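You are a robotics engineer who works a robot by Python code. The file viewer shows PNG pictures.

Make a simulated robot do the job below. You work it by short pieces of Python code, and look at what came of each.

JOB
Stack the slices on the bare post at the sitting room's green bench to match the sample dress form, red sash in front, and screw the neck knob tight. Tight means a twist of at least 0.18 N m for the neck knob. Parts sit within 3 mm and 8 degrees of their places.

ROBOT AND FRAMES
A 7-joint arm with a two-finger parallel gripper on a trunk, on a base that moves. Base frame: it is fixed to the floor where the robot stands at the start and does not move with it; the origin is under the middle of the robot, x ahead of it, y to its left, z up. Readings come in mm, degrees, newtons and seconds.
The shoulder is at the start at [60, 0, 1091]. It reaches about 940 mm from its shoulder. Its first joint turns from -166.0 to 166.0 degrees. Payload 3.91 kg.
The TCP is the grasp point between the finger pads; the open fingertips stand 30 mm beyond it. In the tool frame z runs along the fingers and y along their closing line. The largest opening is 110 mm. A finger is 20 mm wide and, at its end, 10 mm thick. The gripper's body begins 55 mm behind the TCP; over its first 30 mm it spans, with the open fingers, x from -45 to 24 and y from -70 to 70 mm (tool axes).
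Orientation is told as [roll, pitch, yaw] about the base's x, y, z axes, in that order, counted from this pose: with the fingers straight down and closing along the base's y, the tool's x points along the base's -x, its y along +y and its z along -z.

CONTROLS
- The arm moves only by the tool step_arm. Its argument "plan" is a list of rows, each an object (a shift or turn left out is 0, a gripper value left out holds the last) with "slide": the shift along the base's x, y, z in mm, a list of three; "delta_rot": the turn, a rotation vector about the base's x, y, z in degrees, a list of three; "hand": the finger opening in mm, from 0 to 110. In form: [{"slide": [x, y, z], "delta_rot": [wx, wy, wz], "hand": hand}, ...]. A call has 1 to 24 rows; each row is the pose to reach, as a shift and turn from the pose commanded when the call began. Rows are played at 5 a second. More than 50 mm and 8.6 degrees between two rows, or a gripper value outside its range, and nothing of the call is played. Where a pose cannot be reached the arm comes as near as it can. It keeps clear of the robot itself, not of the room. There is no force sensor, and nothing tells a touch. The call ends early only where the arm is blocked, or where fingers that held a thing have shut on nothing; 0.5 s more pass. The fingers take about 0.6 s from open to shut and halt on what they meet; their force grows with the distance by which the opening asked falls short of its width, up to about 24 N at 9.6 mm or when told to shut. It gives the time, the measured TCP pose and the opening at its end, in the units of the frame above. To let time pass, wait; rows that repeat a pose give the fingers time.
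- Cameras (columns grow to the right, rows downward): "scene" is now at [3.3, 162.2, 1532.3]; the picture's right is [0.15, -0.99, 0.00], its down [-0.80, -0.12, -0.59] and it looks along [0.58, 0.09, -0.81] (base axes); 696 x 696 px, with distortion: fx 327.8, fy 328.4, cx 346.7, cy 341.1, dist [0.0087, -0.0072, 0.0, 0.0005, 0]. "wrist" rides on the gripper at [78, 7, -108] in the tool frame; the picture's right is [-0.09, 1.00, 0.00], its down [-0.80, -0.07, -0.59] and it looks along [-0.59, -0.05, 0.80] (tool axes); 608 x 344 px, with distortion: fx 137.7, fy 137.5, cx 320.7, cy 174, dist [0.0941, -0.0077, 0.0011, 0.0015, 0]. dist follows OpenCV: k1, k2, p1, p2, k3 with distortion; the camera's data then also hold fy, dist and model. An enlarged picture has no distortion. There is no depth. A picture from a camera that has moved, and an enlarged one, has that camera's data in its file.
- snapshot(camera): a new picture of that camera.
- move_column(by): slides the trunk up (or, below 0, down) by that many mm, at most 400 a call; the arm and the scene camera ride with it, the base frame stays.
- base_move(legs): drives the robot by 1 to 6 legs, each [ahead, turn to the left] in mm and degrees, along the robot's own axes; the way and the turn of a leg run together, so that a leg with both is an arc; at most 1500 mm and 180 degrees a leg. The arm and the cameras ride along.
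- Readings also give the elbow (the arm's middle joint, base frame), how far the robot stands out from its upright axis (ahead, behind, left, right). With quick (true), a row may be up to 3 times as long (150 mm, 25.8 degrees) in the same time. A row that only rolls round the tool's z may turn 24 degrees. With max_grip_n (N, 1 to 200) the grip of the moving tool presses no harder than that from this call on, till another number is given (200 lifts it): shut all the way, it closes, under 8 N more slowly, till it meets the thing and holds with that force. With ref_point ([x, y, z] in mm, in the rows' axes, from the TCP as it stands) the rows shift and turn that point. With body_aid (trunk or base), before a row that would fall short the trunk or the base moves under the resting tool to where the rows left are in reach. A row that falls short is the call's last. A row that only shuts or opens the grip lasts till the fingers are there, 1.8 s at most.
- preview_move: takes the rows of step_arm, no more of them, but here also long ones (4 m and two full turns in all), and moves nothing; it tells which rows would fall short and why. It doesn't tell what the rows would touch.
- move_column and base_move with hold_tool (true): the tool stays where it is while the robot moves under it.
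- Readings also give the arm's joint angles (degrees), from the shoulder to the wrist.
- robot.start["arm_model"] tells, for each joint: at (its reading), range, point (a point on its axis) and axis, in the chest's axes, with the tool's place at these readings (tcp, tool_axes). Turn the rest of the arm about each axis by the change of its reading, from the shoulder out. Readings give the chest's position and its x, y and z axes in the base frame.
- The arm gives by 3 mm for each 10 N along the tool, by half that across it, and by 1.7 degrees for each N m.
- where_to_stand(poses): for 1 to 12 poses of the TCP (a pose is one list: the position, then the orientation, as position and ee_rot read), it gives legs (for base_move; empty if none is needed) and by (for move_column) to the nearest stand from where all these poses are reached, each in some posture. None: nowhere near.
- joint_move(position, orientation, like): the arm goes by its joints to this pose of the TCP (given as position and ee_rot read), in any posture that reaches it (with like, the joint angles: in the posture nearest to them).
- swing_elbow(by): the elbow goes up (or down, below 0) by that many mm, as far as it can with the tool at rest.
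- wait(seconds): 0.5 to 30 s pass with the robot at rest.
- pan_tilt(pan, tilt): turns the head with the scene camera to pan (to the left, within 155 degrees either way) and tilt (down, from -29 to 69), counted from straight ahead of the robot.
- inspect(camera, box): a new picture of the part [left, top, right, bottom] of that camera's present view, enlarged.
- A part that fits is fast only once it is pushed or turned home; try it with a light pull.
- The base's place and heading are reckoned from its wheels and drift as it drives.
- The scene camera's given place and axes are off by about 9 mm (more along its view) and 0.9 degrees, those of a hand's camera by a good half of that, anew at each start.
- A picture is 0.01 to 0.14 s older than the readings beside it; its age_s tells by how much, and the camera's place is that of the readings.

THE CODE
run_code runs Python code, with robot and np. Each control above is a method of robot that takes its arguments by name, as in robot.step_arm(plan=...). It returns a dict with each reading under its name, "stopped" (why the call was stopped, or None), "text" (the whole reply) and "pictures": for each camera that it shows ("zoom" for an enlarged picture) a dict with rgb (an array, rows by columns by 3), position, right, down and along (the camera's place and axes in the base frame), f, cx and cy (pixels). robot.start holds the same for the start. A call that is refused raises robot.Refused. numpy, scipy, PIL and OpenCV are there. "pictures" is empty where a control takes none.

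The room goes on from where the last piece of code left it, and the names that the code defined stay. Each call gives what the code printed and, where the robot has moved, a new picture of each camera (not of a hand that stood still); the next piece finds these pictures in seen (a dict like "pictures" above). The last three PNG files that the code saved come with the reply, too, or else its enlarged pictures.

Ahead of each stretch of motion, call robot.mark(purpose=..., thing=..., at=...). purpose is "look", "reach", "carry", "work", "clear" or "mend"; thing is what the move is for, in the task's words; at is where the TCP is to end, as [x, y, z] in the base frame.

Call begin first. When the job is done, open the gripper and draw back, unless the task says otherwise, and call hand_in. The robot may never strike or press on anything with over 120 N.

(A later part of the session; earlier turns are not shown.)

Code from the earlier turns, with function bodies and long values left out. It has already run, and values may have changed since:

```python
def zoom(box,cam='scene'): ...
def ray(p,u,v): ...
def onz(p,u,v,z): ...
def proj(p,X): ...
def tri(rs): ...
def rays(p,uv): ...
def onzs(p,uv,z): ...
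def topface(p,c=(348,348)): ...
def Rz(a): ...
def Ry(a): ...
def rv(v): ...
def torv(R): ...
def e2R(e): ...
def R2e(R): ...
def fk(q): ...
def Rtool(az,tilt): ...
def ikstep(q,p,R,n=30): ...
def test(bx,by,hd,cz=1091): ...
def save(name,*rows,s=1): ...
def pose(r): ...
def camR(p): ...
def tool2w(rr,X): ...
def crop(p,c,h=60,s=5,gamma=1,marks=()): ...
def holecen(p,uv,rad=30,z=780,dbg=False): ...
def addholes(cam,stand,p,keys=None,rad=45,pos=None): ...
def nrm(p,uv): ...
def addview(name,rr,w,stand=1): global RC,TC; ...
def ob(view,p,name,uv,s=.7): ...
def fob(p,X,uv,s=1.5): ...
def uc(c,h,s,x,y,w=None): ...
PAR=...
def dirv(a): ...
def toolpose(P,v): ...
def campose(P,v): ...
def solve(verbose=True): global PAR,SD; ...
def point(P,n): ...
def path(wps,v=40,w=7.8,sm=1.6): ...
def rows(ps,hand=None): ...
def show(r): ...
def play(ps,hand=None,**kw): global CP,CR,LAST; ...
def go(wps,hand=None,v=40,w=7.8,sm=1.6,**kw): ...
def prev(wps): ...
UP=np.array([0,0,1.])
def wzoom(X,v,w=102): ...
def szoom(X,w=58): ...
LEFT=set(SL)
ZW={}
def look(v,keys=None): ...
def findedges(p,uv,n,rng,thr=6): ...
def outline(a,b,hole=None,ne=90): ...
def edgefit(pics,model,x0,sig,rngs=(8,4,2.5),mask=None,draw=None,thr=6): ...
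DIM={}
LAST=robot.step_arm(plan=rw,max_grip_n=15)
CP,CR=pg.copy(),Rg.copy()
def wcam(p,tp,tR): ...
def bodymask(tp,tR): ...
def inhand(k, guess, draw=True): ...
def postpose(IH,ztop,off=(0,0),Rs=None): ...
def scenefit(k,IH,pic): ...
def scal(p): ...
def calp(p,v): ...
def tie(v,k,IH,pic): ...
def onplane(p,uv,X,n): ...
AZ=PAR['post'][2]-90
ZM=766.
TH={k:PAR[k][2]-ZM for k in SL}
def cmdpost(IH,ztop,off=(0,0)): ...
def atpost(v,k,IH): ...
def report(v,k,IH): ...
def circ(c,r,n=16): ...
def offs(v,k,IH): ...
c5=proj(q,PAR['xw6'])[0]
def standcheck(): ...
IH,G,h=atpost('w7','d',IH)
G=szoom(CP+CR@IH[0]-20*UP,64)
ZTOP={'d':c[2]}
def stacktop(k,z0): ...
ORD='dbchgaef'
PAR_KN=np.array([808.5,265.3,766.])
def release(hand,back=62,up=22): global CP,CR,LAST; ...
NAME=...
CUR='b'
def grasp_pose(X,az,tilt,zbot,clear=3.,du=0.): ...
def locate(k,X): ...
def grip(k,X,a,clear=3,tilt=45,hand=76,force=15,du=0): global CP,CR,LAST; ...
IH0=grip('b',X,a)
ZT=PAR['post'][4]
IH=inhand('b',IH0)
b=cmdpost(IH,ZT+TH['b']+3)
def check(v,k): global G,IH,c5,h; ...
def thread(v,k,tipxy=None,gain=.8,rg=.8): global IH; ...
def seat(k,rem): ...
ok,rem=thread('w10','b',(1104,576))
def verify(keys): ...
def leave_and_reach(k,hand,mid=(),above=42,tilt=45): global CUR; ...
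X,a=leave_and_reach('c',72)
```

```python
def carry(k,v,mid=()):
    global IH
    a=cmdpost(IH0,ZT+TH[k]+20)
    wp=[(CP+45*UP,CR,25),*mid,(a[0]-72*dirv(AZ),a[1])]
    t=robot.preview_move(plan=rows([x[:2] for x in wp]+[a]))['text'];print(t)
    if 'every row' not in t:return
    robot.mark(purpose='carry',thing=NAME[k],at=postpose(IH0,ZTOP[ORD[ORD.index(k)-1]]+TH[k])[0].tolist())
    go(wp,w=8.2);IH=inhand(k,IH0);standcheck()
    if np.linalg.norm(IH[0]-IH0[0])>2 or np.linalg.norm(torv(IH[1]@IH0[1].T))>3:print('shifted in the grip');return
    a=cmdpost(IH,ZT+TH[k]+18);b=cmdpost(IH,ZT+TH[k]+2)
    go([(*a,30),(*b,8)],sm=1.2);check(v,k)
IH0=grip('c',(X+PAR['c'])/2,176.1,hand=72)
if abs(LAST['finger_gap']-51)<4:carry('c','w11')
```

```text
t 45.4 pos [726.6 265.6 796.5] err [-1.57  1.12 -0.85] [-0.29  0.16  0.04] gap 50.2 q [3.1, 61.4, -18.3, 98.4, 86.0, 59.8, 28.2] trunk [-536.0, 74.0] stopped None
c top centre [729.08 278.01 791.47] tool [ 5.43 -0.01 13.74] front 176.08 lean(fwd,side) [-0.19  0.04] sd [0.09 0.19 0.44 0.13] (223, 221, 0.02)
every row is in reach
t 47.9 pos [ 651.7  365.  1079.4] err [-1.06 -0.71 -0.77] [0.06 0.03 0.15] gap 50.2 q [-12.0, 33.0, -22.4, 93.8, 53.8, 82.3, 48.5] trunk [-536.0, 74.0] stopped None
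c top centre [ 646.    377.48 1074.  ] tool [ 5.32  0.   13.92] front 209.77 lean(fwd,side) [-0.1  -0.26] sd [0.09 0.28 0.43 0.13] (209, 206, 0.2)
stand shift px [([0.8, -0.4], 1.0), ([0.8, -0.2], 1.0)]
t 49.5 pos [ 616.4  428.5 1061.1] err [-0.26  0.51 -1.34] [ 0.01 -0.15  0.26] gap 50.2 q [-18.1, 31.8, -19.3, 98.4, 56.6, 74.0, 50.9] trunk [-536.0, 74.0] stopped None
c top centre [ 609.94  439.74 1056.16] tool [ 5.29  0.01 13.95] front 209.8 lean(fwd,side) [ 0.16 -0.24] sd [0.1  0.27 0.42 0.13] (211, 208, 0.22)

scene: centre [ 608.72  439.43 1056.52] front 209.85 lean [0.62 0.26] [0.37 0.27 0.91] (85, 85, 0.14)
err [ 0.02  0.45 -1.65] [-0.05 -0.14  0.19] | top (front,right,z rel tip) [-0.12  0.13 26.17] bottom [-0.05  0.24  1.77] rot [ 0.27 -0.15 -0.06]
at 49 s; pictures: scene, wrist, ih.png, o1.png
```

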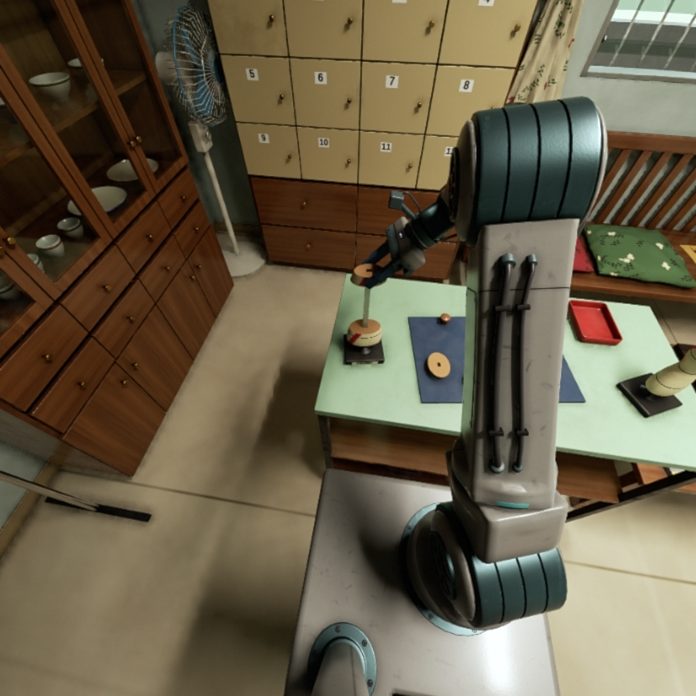

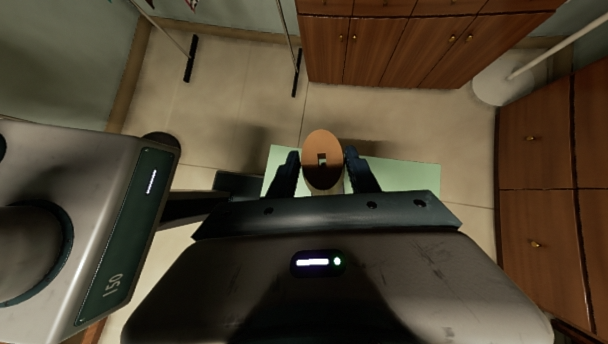

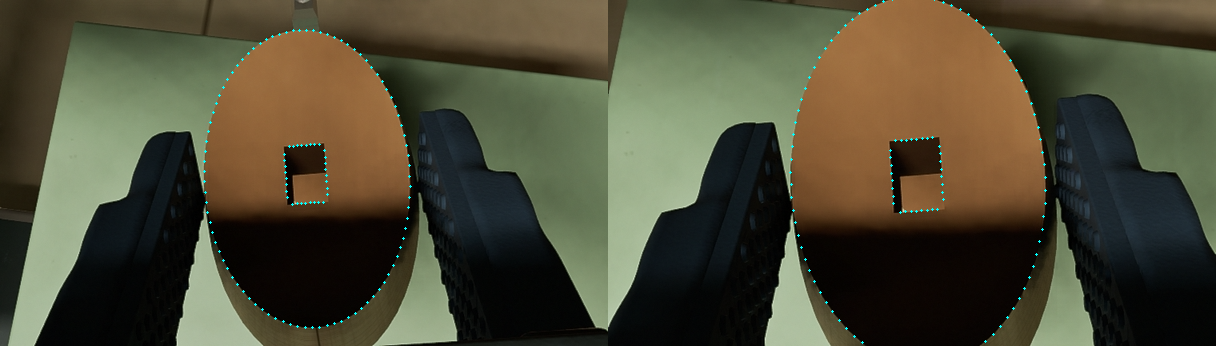

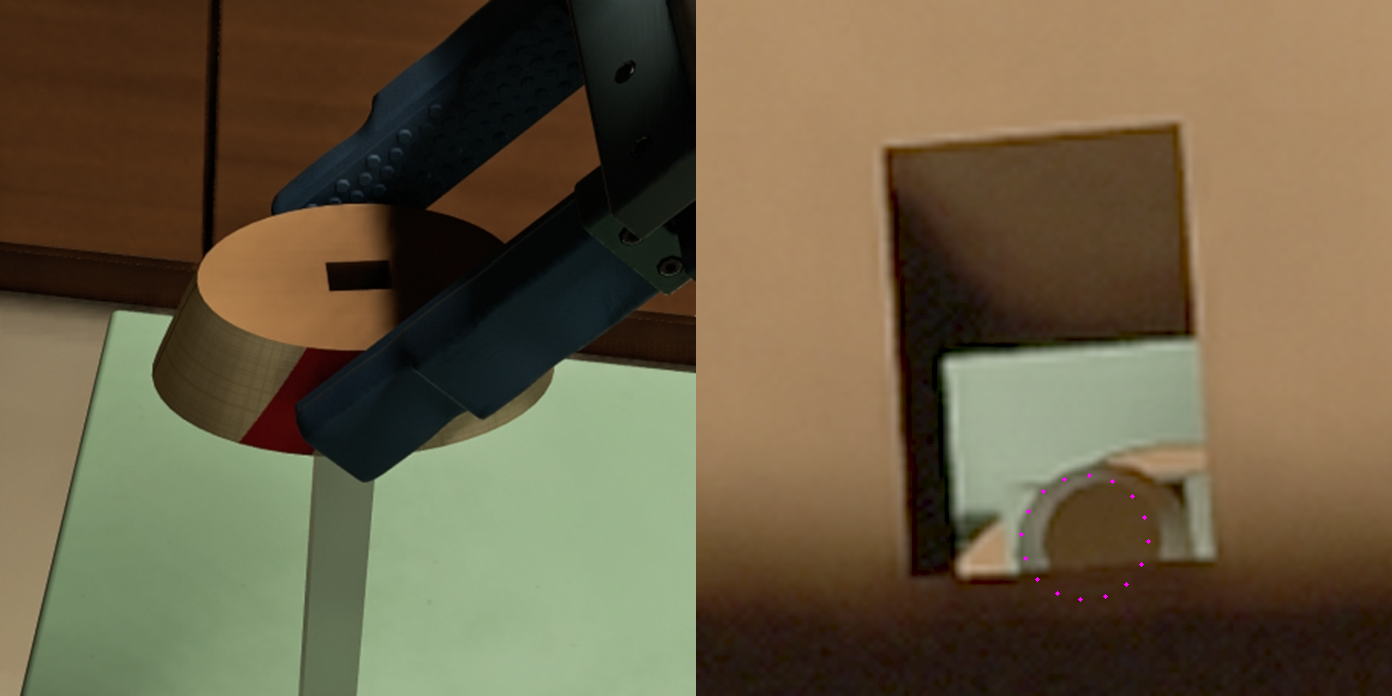

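```python
ok,rem=thread('w11','c',(1103,539))
if ok:seat('c',rem)
verify(sorted(LEFT))
```

```text
err [-0.33  0.34 -1.61] [-0.05 -0.13  0.19] | top (front,right,z rel tip) [ 0.34  0.09 26.55] bottom [0.41 0.21 2.15] rot [ 0.27 -0.16 -0.03]
t 51.3 pos [ 616.1  429.6 1035.4] err [-0.76  1.44 -0.83] [-0.33 -0.2   0.24] gap 50.2 q [-18.4, 34.2, -19.8, 99.4, 58.4, 72.7, 47.9] trunk [-536.0, 74.0] stopped None
c top centre [ 610.11  439.92 1030.12] tool [ 5.36 -0.03 13.87] front 209.97 lean(fwd,side) [0.14 0.56] sd [0.1  0.28 0.44 0.13] (204, 196, 0.2)
slip 0.11 turn 0.72 ez -0.83 left 138.2
t 54.2 pos [615.4 429.3 896.8] err [-1.46  1.14 -0.89] [-0.15 -0.1   0.14] gap 50.2 q [-15.5, 48.4, -15.8, 100.7, 66.4, 64.2, 33.9] trunk [-536.0, 74.0] stopped None
stack top c 891.66 [0.34 0.26 1.23] (62, 60, 0.23)
want 891.3247877472508
stand shift px [([0.0, -0.4], 1.0), ([0.2, -0.4], 1.0)]
a [0.08 0.04]; e None; f [0.02 0.02]; g [-0.   -0.03]; h None;
at 54 s; pictures: scene, wrist, ih.png, o1.png
```

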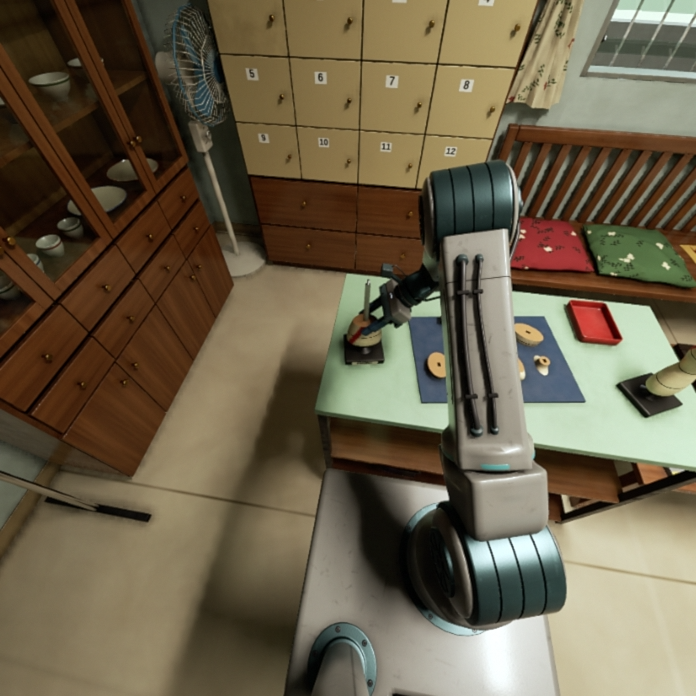

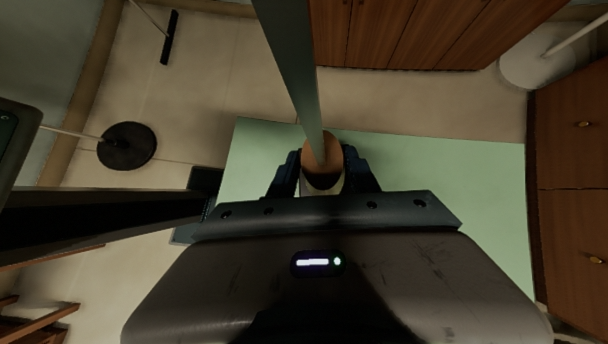

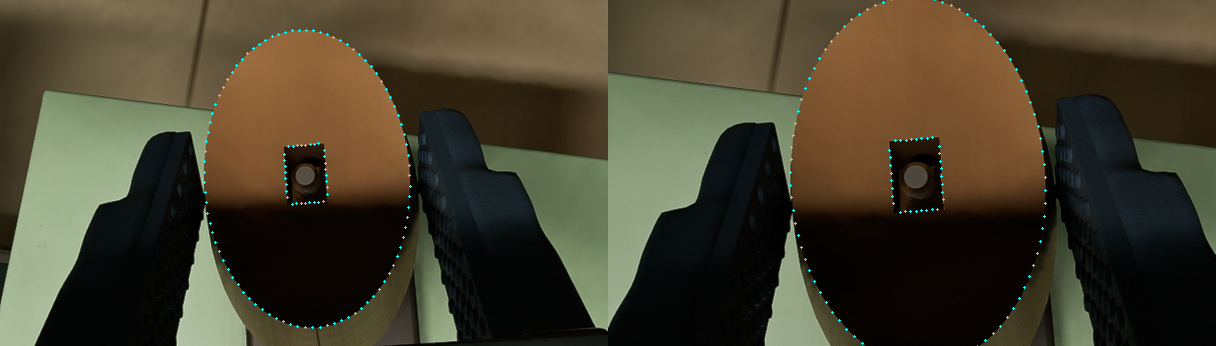

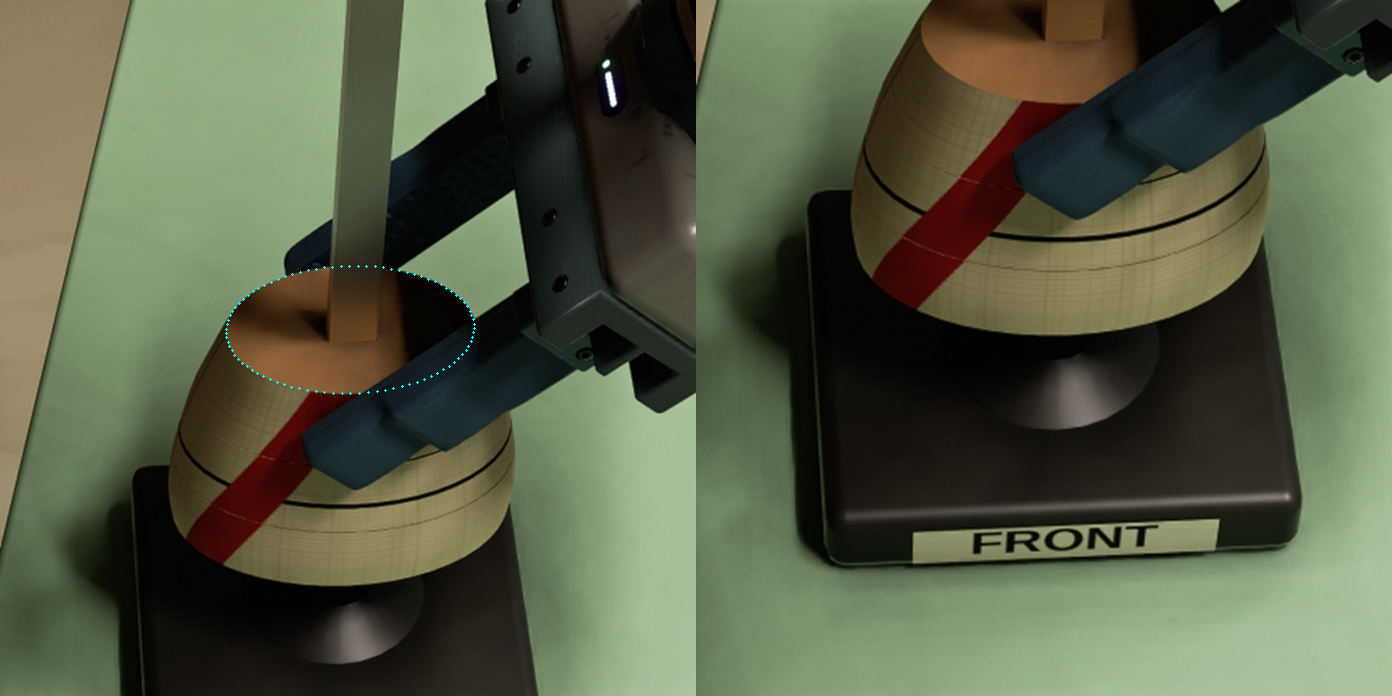

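```python
X,a=leave_and_reach('h',68);stacktop('c',ZTOP['c']);
```

```text
every row is in reach 12
t 54.8 pos [615.5 429.4 896.5] err [-1.36  1.24 -1.19] [0.23 0.04 0.16] gap 68.6 q [-15.2, 48.6, -15.6, 100.6, 66.6, 64.6, 33.5] trunk [-536.0, 74.0] stopped None
t 57.7 pos [627.2 115.6 841.2] err [-0.72 -0.38  1.42] [ 0.26 -0.16  0.06] gap 68.6 q [14.9, 48.9, -24.2, 129.4, 102.5, 61.5, 11.1] trunk [-536.0, 74.0] stopped None
h top centre [634.87 128.92 790.17] tool [-24.72  -0.8   45.45] front 148.43 lean(fwd,side) [0.33 0.43] sd [0.16 0.47 0.56 0.18] (227, 223, 0.09)
stack top c 891.09 [-0.57  0.29  0.  ] (82, 81, 0.23)
at 58 s; pictures: scene, wrist, ih.png
```

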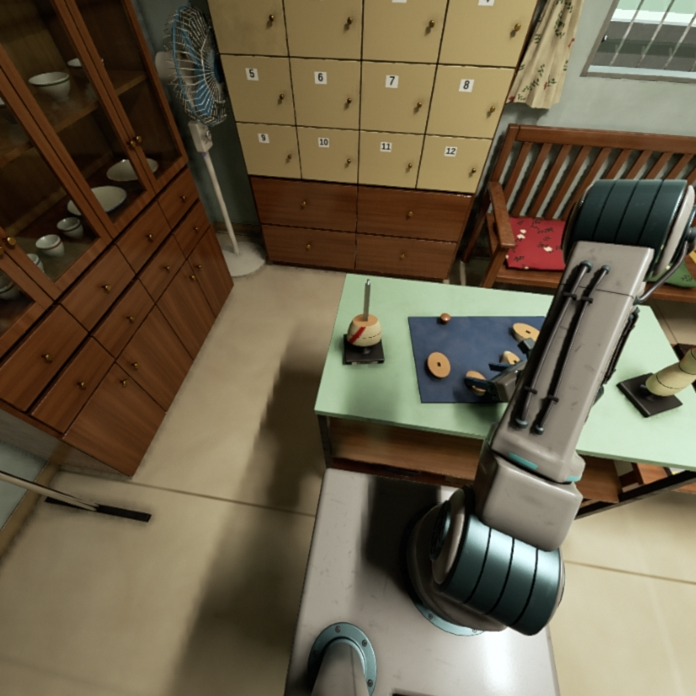

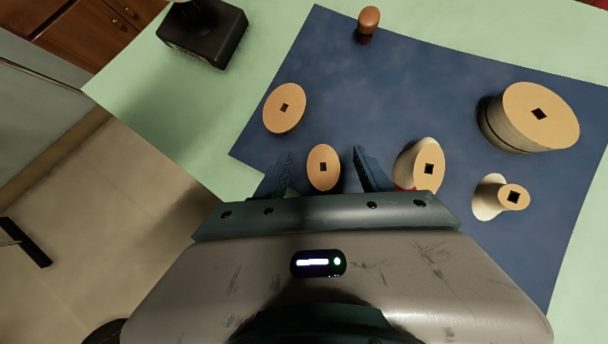

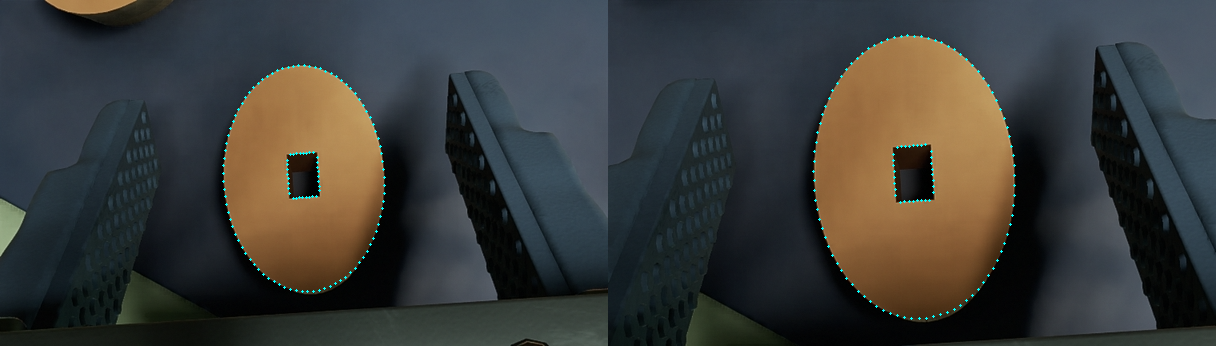

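```python
look('w12');KW=wzoom(PAR_KN+15*UP,'w12');FW=ZW['w12'].get('f')
IH0=grip('h',(X+PAR['h'])/2,148.5,clear=5,hand=68)
if abs(LAST['finger_gap']-44)<4:carry('h','w13')
save('o2.png',[KW,FW])
```

```text
a [-4.4 -1.3]; e [-4.1 -1.5]; f [-4.9 -1.9]; g [-3.1 -1. ]; h [-3.4 -1.3]; 
t 60.4 pos [628.2 115.6 800.2] err [ 0.51 -0.83  0.97] [-0.13  0.17 -0.33] gap 42.8 q [15.4, 55.6, -22.8, 127.1, 107.0, 62.6, 7.3] trunk [-536.0, 74.0] stopped None
h top centre [635.68 129.44 790.92] tool [ 4.92  0.01 16.67] front 148.48 lean(fwd,side) [0.03 0.02] sd [0.1  0.3  0.36 0.14] (215, 210, 0.15)
every row is in reach
t 63.2 pos [ 653.4  363.9 1081.7] err [-0.3  -0.35 -0.85] [-0.05  0.4   0.12] gap 42.8 q [-10.3, 32.8, -20.4, 93.5, 53.1, 82.2, 49.3] trunk [-536.0, 74.0] stopped None
h top centre [ 646.08  377.62 1073.98] tool [ 4.87  0.04 16.92] front 209.83 lean(fwd,side) [-0.17 -0.19] sd [0.1  0.26 0.41 0.14] (210, 207, 0.23)
stand shift px [([0.6, -0.4], 1.0), ([0.8, -0.4], 1.0)]
t 64.6 pos [ 617.6  426.5 1063.6] err [-0.    0.05 -1.25] [ 0.19  0.06 -0.11] gap 42.8 q [-16.3, 31.5, -17.4, 98.0, 55.8, 73.9, 51.8] trunk [-536.0, 74.0] stopped None
h top centre [ 610.04  439.78 1056.26] tool [ 4.91  0.04 16.87] front 209.8 lean(fwd,side) [ 0.33 -0.1 ] sd [0.11 0.27 0.42 0.15] (195, 191, 0.22)

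scene: centre [ 609.44  439.25 1058.08] front 209.5 lean [ 0.61 -0.05] [0.33 0.25 0.84] (86, 83, 0.22)
err [ 0.76  0.15 -0.98] [ 0.16 -0.   -0.02] | top (front,right,z rel tip) [-0.65  0.74 27.52] bottom [-0.64  0.83  3.12] rot [ 0.19 -0.03 -0.22]
at 65 s; pictures: scene, wrist, ih.png, o1.png, o2.png
```

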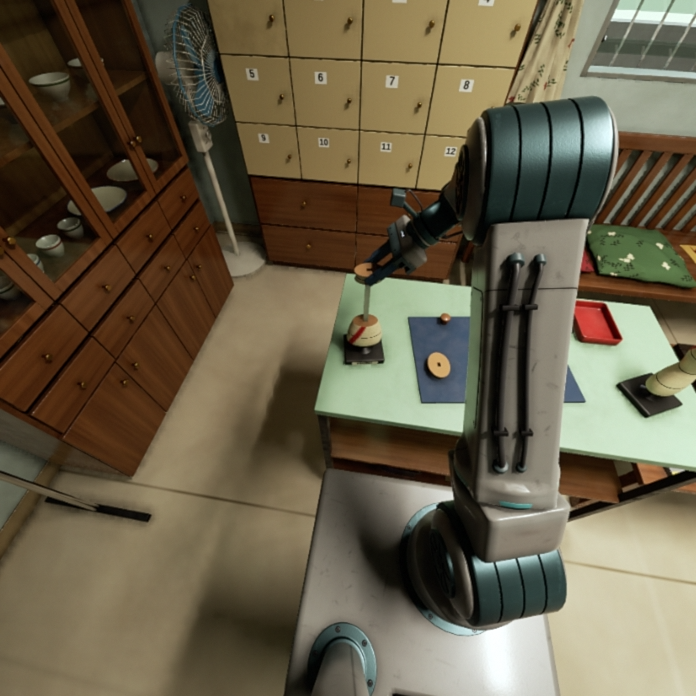

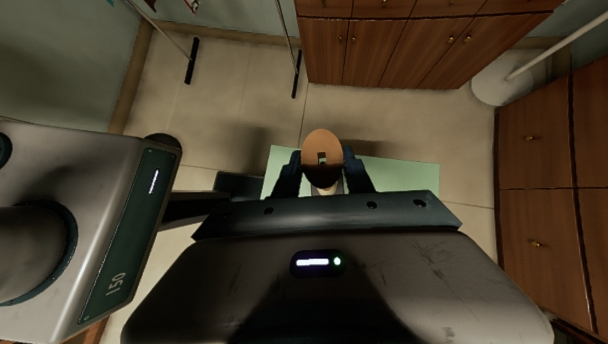

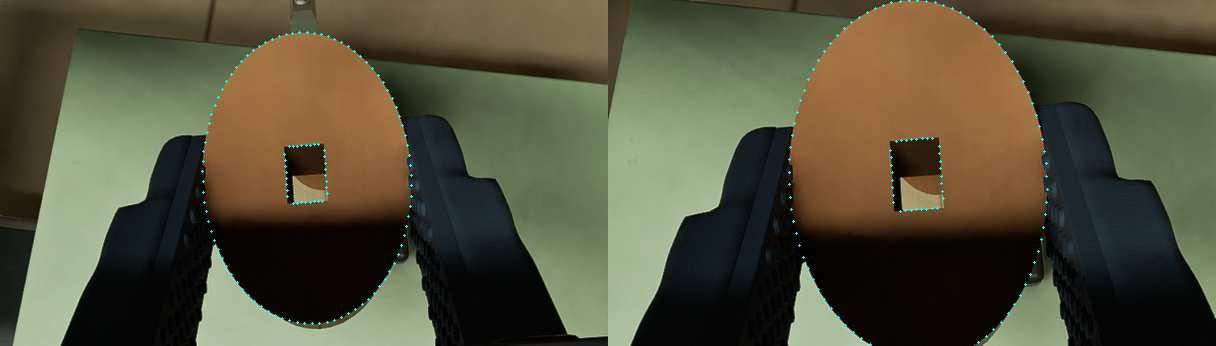

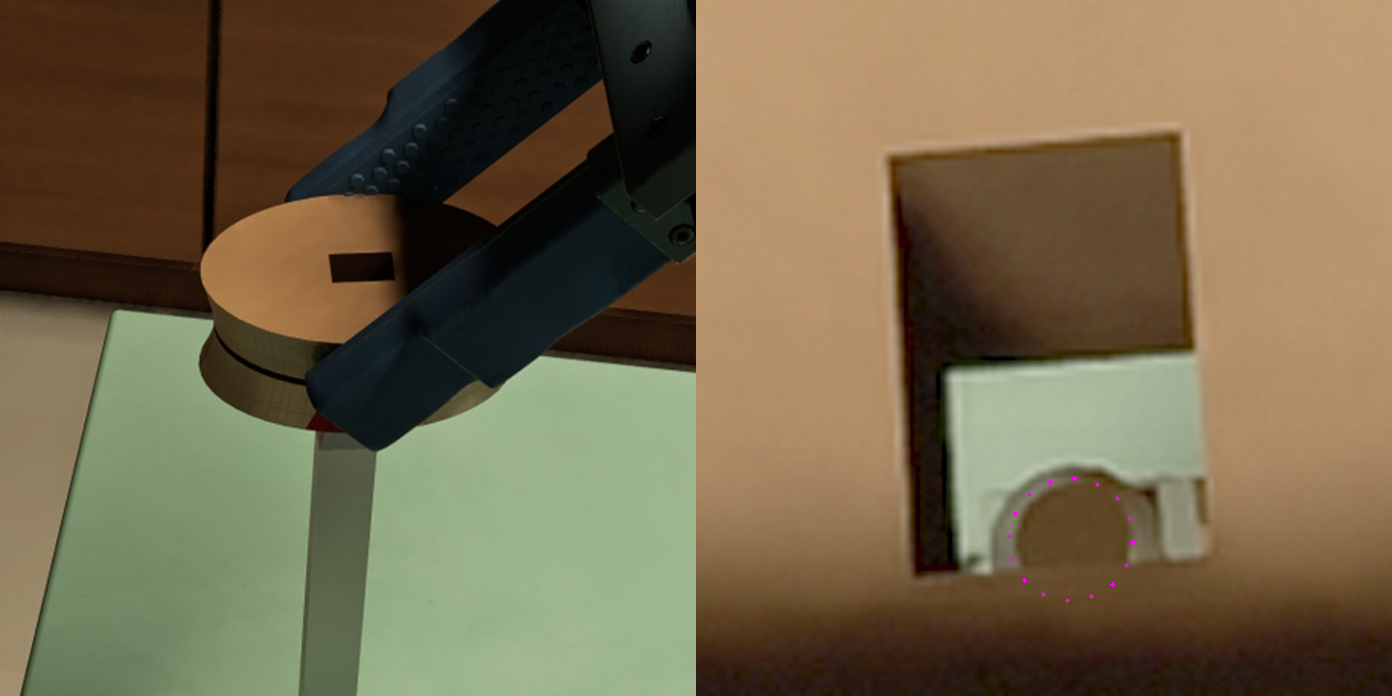

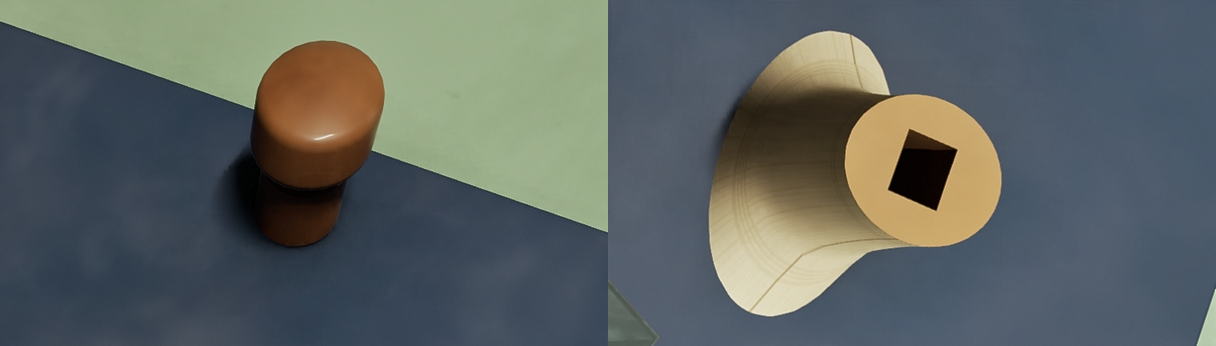

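```python
ok,rem=thread('w13','h',(1075,540))
if ok:seat('h',rem)
verify(sorted(LEFT))
pg,Rg=grasp_pose(PAR['g'],DIM['g'][0]-90,45,ZM,3.5)
prev([(CP-55*dirv(AZ)+18*UP,CR),(pg+42*UP,Rg),(pg,Rg),(pg+45*UP,Rg),(CP+160*UP-72*dirv(AZ),CR)])
def sim(wps,n=12):
    q=np.array(LAST['joint angles']);Rc=Rz(18.65);c=np.array([146,86,1091.]);p0,R0=CP,CR
    for p,R in [x[:2] for x in wps]:
        mx=0
        for s in np.linspace(0,1,n):
            qo=q;q,e1,e2=ikstep(q,Rc.T@(p0*(1-s)+p*s-c),Rc.T@rv(s*torv(R@R0.T))@R0,n=3)
        p0,R0=p,R;pts=fk(q)[2]@Rc.T+c;print(q.round(),round(e1),round(e2),'elbow',pts[3].round(),'wrist',pts[5].round())
sim([(CP-55*dirv(AZ)+18*UP,CR),(pg+42*UP,Rg),(pg,Rg)])
```

```text
err [ 0.67  0.13 -0.97] [ 0.16  0.   -0.02] | top (front,right,z rel tip) [-0.54  0.73 27.62] bottom [-0.52  0.81  3.22] rot [ 0.19 -0.03 -0.22]
t 66.1 pos [ 617.2  427.2 1035.1] err [ 0.21  0.46 -2.49] [-0.11  0.08 -0.14] gap 42.8 q [-15.8, 33.8, -16.6, 99.4, 57.2, 71.6, 48.8] trunk [-536.0, 74.0] stopped None
h top centre [ 609.41  440.07 1029.12] tool [ 4.95  0.07 16.8 ] front 209.97 lean(fwd,side) [0.22 0.16] sd [0.11 0.27 0.41 0.15] (190, 187, 0.22)
slip 0.09 turn 0.24 ez -2.49 left 114.1
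t 68.6 pos [617.3 426.8 923.1] err [ 0.31  0.06 -0.05] [ 0.09 -0.05 -0.25] gap 42.8 q [-13.9, 45.1, -14.0, 101.4, 63.8, 64.4, 36.8] trunk [-536.0, 74.0] stopped None
stack top h 915.15 [-0.34  0.34  0.92] (52, 50, 0.18)
want 915.4877942674278
stand shift px [([0.0, 0.2], 1.0), ([0.2, 0.0], 1.0)]
a None; e None; f [-0.04 -0.  ]; g [-0.05 -0.07]; 
every row is in reach
[ 2. 44. -1. 98. 51. 63. 42.] 0 0 elbow [ 481.  187. 1340.] wrist [ 716.  254. 1087.]
[  7.  44.  -2. 140. 161.  50.  -0.] 0 0 elbow [ 490.  161. 1337.] wrist [500. 154. 985.]
[  9.  52.  -0. 138. 163.  54.  -4.] 0 0 elbow [ 522.  158. 1294.] wrist [500. 154. 943.]
at 69 s; pictures: scene, wrist, ih.png, o1.png
```

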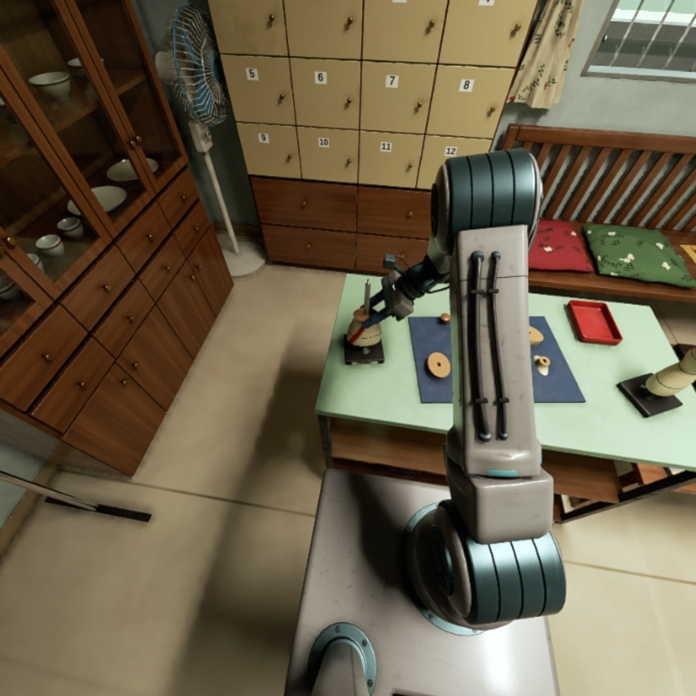

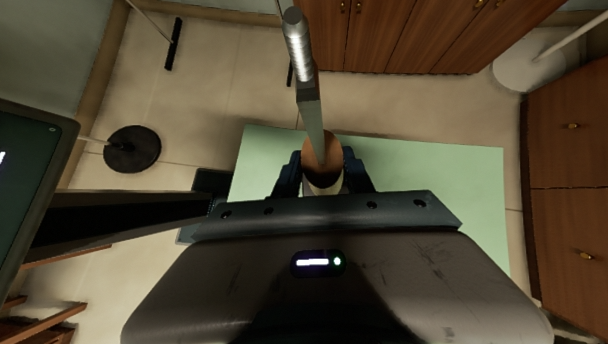

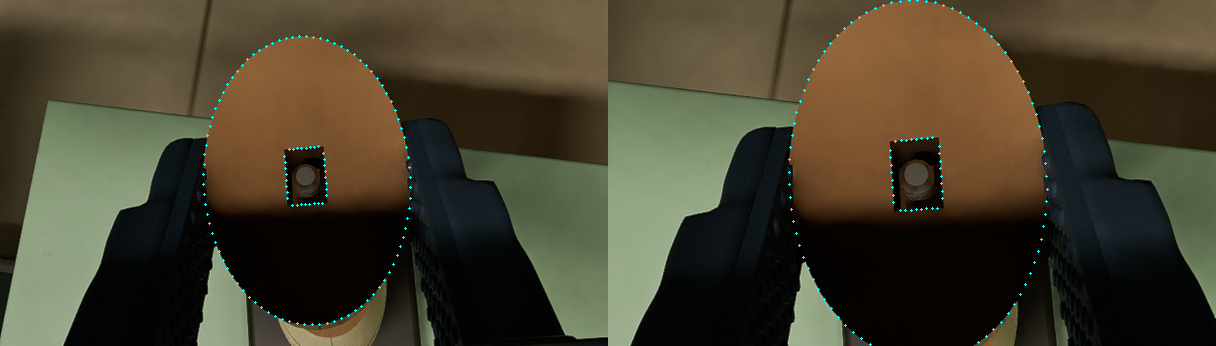

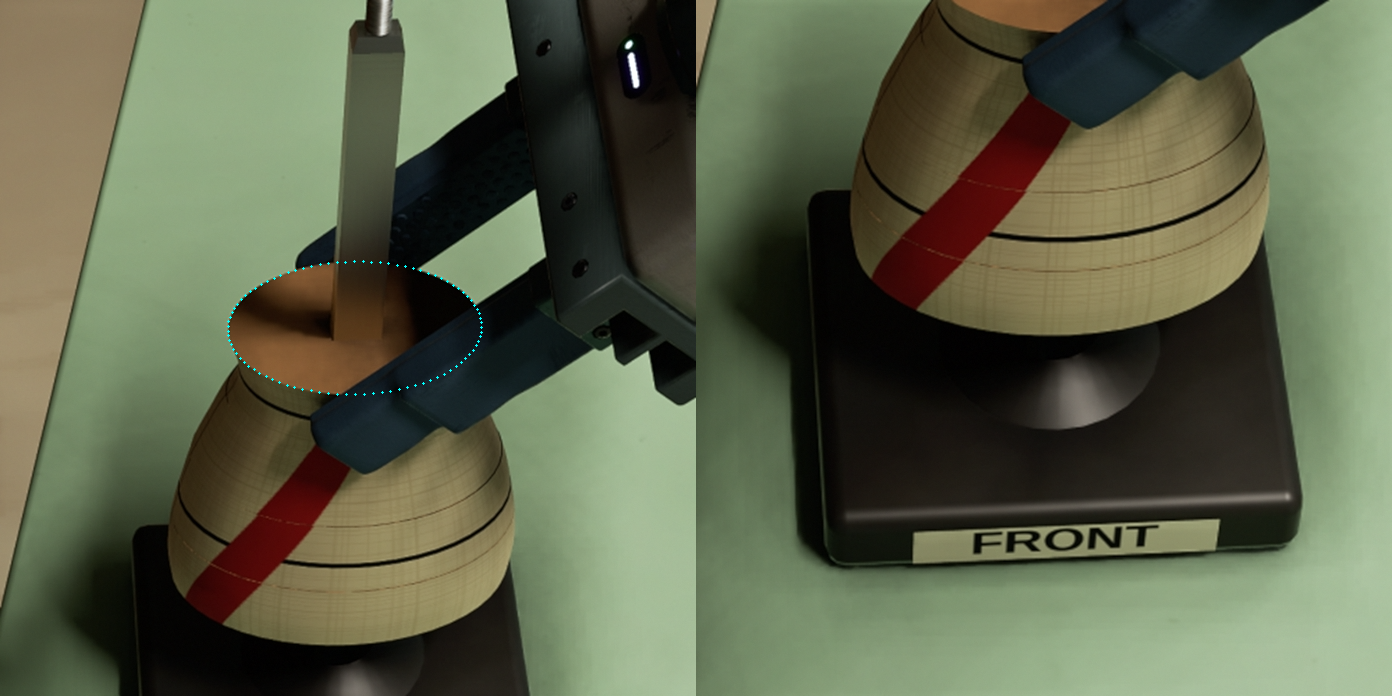

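```python
X,a=leave_and_reach('g',76);stacktop('h',ZTOP['h']);
```

```text
every row is in reach 15
t 69.1 pos [616.1 426.7 922.5] err [-0.89 -0.04 -0.65] [ 0.09 -0.05  0.15] gap 76.0 q [-13.9, 45.2, -14.0, 101.3, 63.5, 64.6, 36.6] trunk [-536.0, 74.0] stopped None
t 72.6 pos [627.7 224.5 840.3] err [0.75 0.02 0.52] [ 0.16 -0.14  0.23] gap 76.0 q [-7.9, 46.3, -17.8, 140.6, 155.6, 54.7, 13.3] trunk [-536.0, 74.0] stopped None
g top centre [639.03 231.52 791.68] tool [-24.13  -0.29  43.9 ] front 118.51 lean(fwd,side) [ 0.07 -0.15] sd [0.13 0.43 0.28 0.17] (207, 207, 0.04)
stack top h 914.8 [-0.35 -0.03 -0.22] (82, 82, 0.24)
at 73 s; pictures: scene, wrist, ih.png
```

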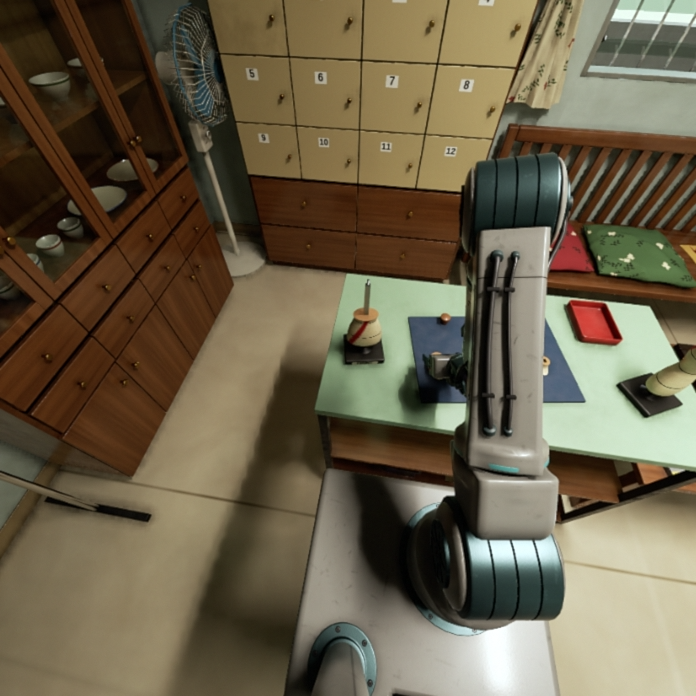

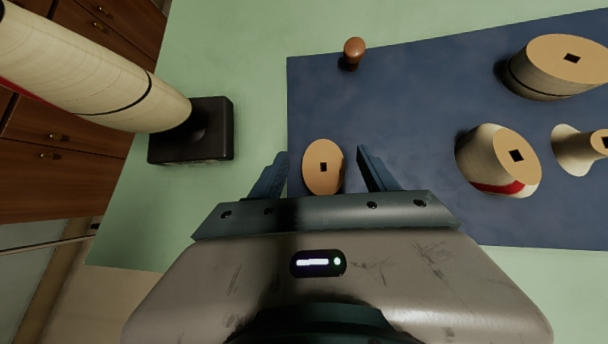

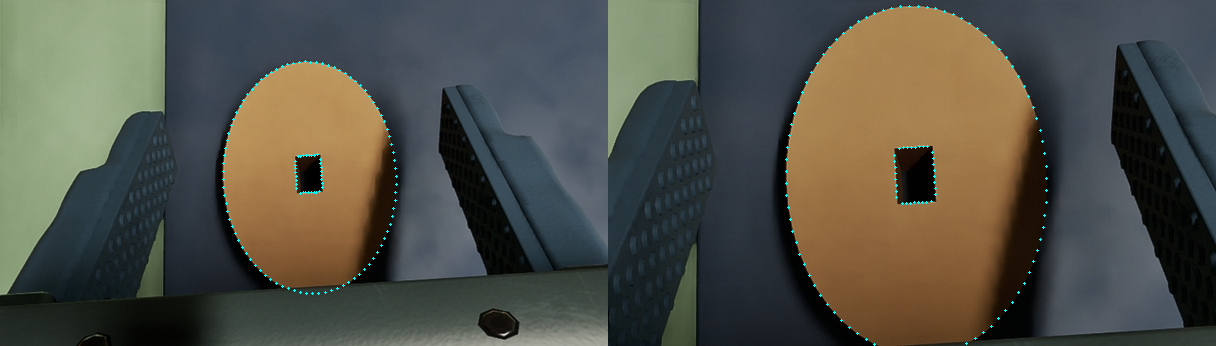

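```python
TH['g']=24.1;ZTOP['h']=915.
IH0=grip('g',(X+PAR['g'])/2,118.7,clear=6,hand=76)
if abs(LAST['finger_gap']-56)<4:carry('g','w14')
```

```text
t 74.8 pos [628.2 225.  800.6] err [ 1.44  0.36 -0.76] [ 0.05 -0.09 -0.  ] gap 55.2 q [-7.8, 53.6, -16.6, 138.1, 158.7, 59.0, 12.3] trunk [-536.0, 74.0] stopped None
g top centre [639.25 231.42 791.91] tool [ 3.37  0.05 16.73] front 118.82 lean(fwd,side) [-0.12  0.22] sd [0.11 0.31 0.2  0.17] (167, 162, 0.03)
every row is in reach
t 78.3 pos [ 652.5  364.8 1084.3] err [-0.68 -0.36  0.88] [-0.14  0.04  0.21] gap 55.2 q [-4.3, 31.5, -11.5, 93.5, 49.1, 79.1, 52.3] trunk [-536.0, 74.0] stopped None
g top centre [ 646.1   377.68 1073.58] tool [ 3.3   0.08 17.11] front 209.75 lean(fwd,side) [-0.35 -0.35] sd [0.09 0.23 0.3  0.14] (179, 173, 0.24)
stand shift px [([-0.4, 0.6], 1.0), ([-0.4, 0.6], 1.0)]
t 79.9 pos [ 617.1  428.9 1067.4] err [0.   1.58 1.53] [0.02 0.01 0.18] gap 55.2 q [-10.2, 30.4, -8.6, 97.9, 51.8, 70.8, 54.8] trunk [-536.0, 74.0] stopped None
g top centre [ 610.1   439.75 1055.92] tool [ 3.3   0.06 17.08] front 209.8 lean(fwd,side) [0.3  0.13] sd [0.09 0.22 0.29 0.14] (170, 163, 0.24)

scene: centre [ 609.59  439.92 1058.69] front 209.95 lean [0.83 0.05] [0.33 0.26 1.01] (78, 75, 0.19)
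err [0.25 0.76 1.36] [-0.01 -0.03  0.19] | top (front,right,z rel tip) [-0.44 -0.02 28.71] bottom [-0.5   0.12  4.61] rot [ 0.32  0.15 -0.01]
at 80 s; pictures: scene, wrist, ih.png, o1.png
```

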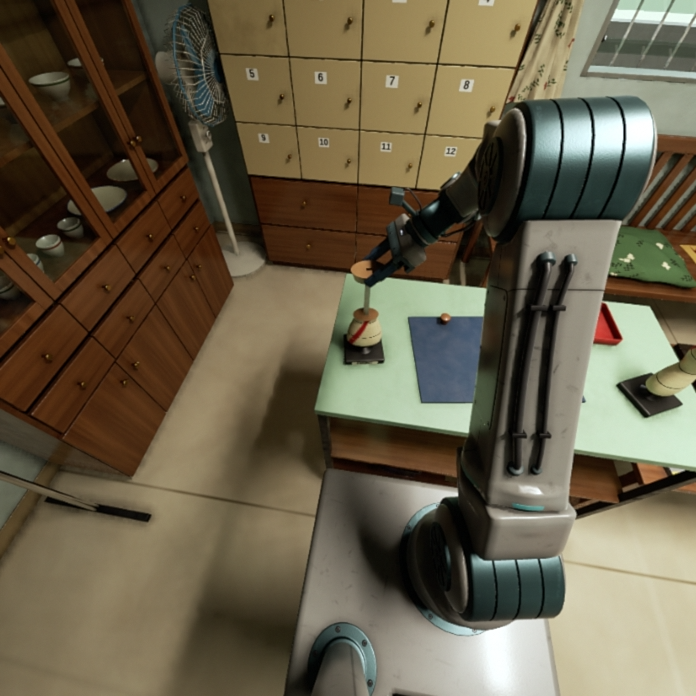

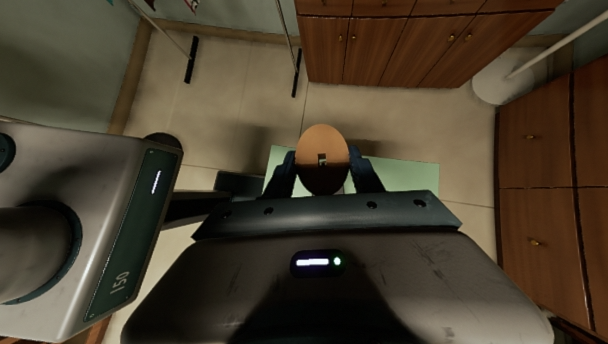

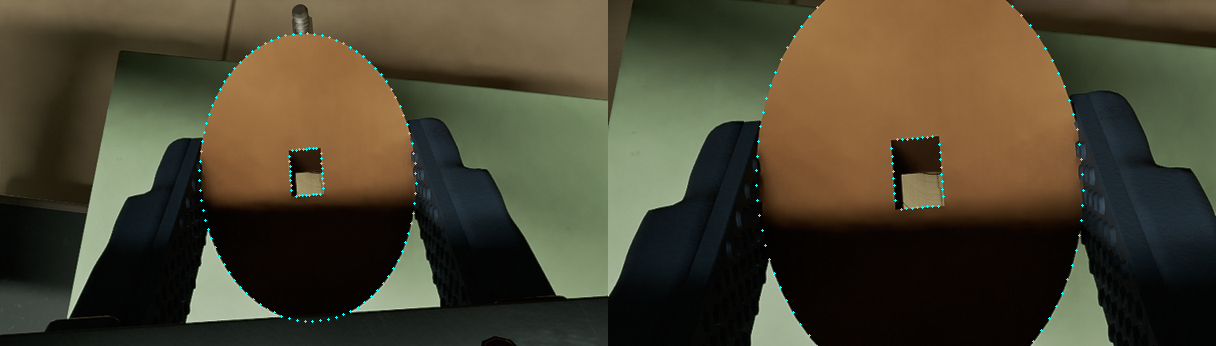

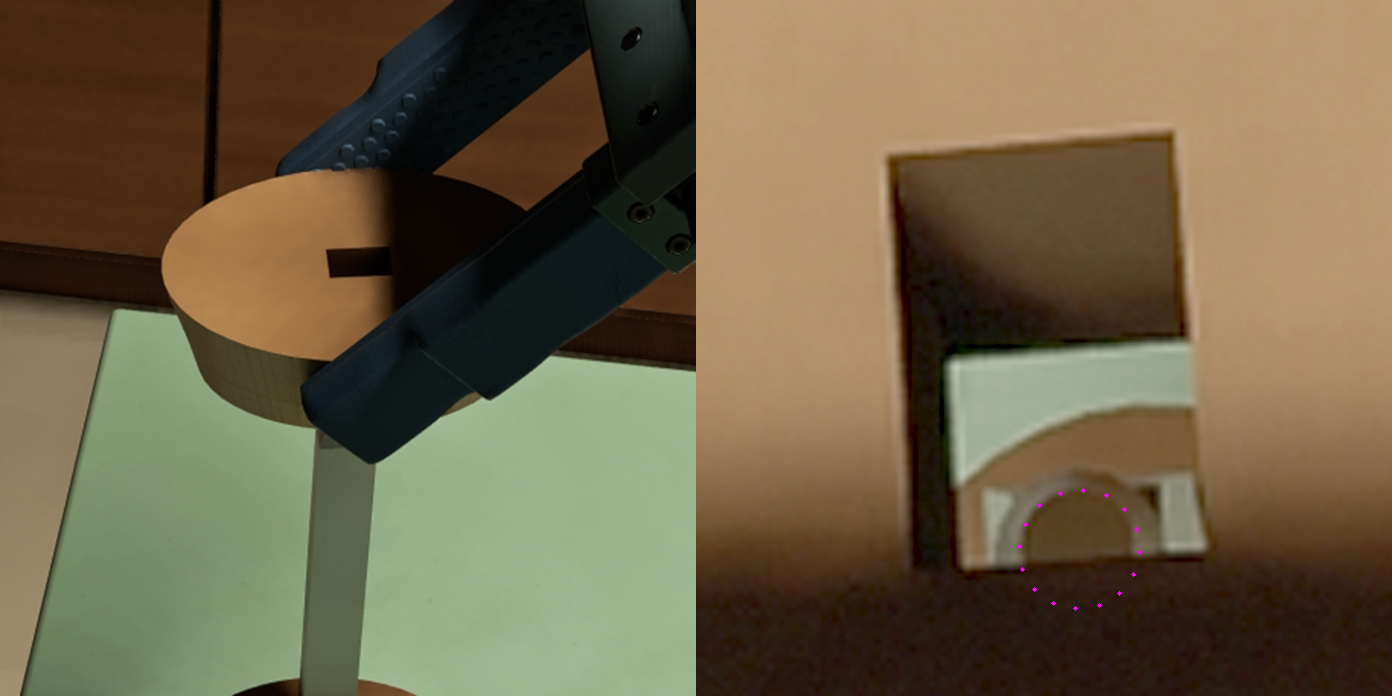

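```python
def thread(v,k,tipxy=None,gain=.8,rg=.8):
    global IH
    if tipxy is not None: ob(v,h,'tip',uc(c5,58,6,*tipxy),1);solve(False);report(v,k,IH)
    tp,tR=toolpose(PAR,v);Rs=tR@IH[1];o=offs(v,k,IH);e0=tp[2]-CP[2]
    dR=rv(rg*torv(Rz(PAR['post'][2])@Rs.T));mid=CR@IH[0]-TH[k]/2*UP
    R1=dR@CR;p1=CP+mid-dR@mid-gain*np.r_[o[:2],0]
    zb=o[2]-TH[k]/2;ztop=PAR['x'+v][2];seat=ZTOP[ORD[ORD.index(k)-1]]+TH[k]
    d1=min(zb+24,ztop-seat)
    go([(p1-3*UP,R1,3),(p1-d1*UP,R1,6)],sm=1)
    I2=inhand(k,IH);slip=np.linalg.norm(I2[0]-IH[0]);turn=np.linalg.norm(torv(I2[1]@IH[1].T));ez=LAST['position'][2]-CP[2]-e0
    print('slip',round(slip,2),'turn',round(turn,2),'ez',round(ez,2),'left',round(ztop-seat-d1,1))
    return (slip<1 and turn<1.8 and ez<2.2),ztop-seat-d1
ok,rem=thread('w14','g',(1078,548))
if ok:seat('g',rem)
verify(sorted(LEFT))
pg,Rg=grasp_pose(PAR['a'],DIM['a'][0]-90,45,ZM,3.5)
wp=[(CP-55*dirv(AZ)+18*UP,CR),(np.array([755,215,910.]),Rtool(190,28)),(pg+42*UP,Rg),(pg,Rg)];prev(wp);sim(wp)
```

```text
err [0.27 0.76 1.36] [-0.01 -0.03  0.19] | top (front,right,z rel tip) [-0.47 -0.01 28.68] bottom [-0.53  0.13  4.58] rot [ 0.32  0.15 -0.01]
t 81.6 pos [ 615.5  428.7 1037.2] err [-1.32  1.6  -0.03] [-0.02 -0.24  0.2 ] gap 55.2 q [-9.6, 32.8, -8.0, 99.5, 53.1, 68.3, 51.5] trunk [-536.0, 74.0] stopped None
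g top centre [ 609.79  439.56 1027.46] tool [ 3.38  0.06 16.99] front 209.87 lean(fwd,side) [0.27 0.15] sd [0.1  0.24 0.3  0.15] (156, 150, 0.21)
slip 0.12 turn 0.27 ez -1.38 left 90.3
t 83.6 pos [616.1 427.6 947.8] err [-0.72  0.5   1.14] [ 0.03 -0.13 -0.03] gap 55.2 q [-8.9, 41.7, -7.0, 101.4, 58.1, 62.1, 41.8] trunk [-536.0, 74.0] stopped None
stack top g 938.77 [-0.33  0.16  0.43] (55, 54, 0.21)
want 939.1
stand shift px [([0.2, 0.0], 1.0), ([0.2, 0.0], 1.0)]
a None; e None; f None; 
every row is in reach
[ 2. 41. -0. 98. 49. 64. 45.] 0 0 elbow [ 469.  184. 1353.] wrist [ 716.  255. 1111.]
[ 7. 59. -1. 64.  1. 85.  1.] 0 0 elbow [ 542.  173. 1252.] wrist [ 850.  232. 1091.]
[ 11.  77.  -2.  46. -42.  78. -55.] 0 0 elbow [ 578.  156. 1143.] wrist [890. 194. 985.]
[ 11.  82.  -0.  42. -43.  78. -54.] 0 0 elbow [ 581.  154. 1107.] wrist [890. 194. 943.]
at 84 s; pictures: scene, wrist, ih.png, o1.png
```

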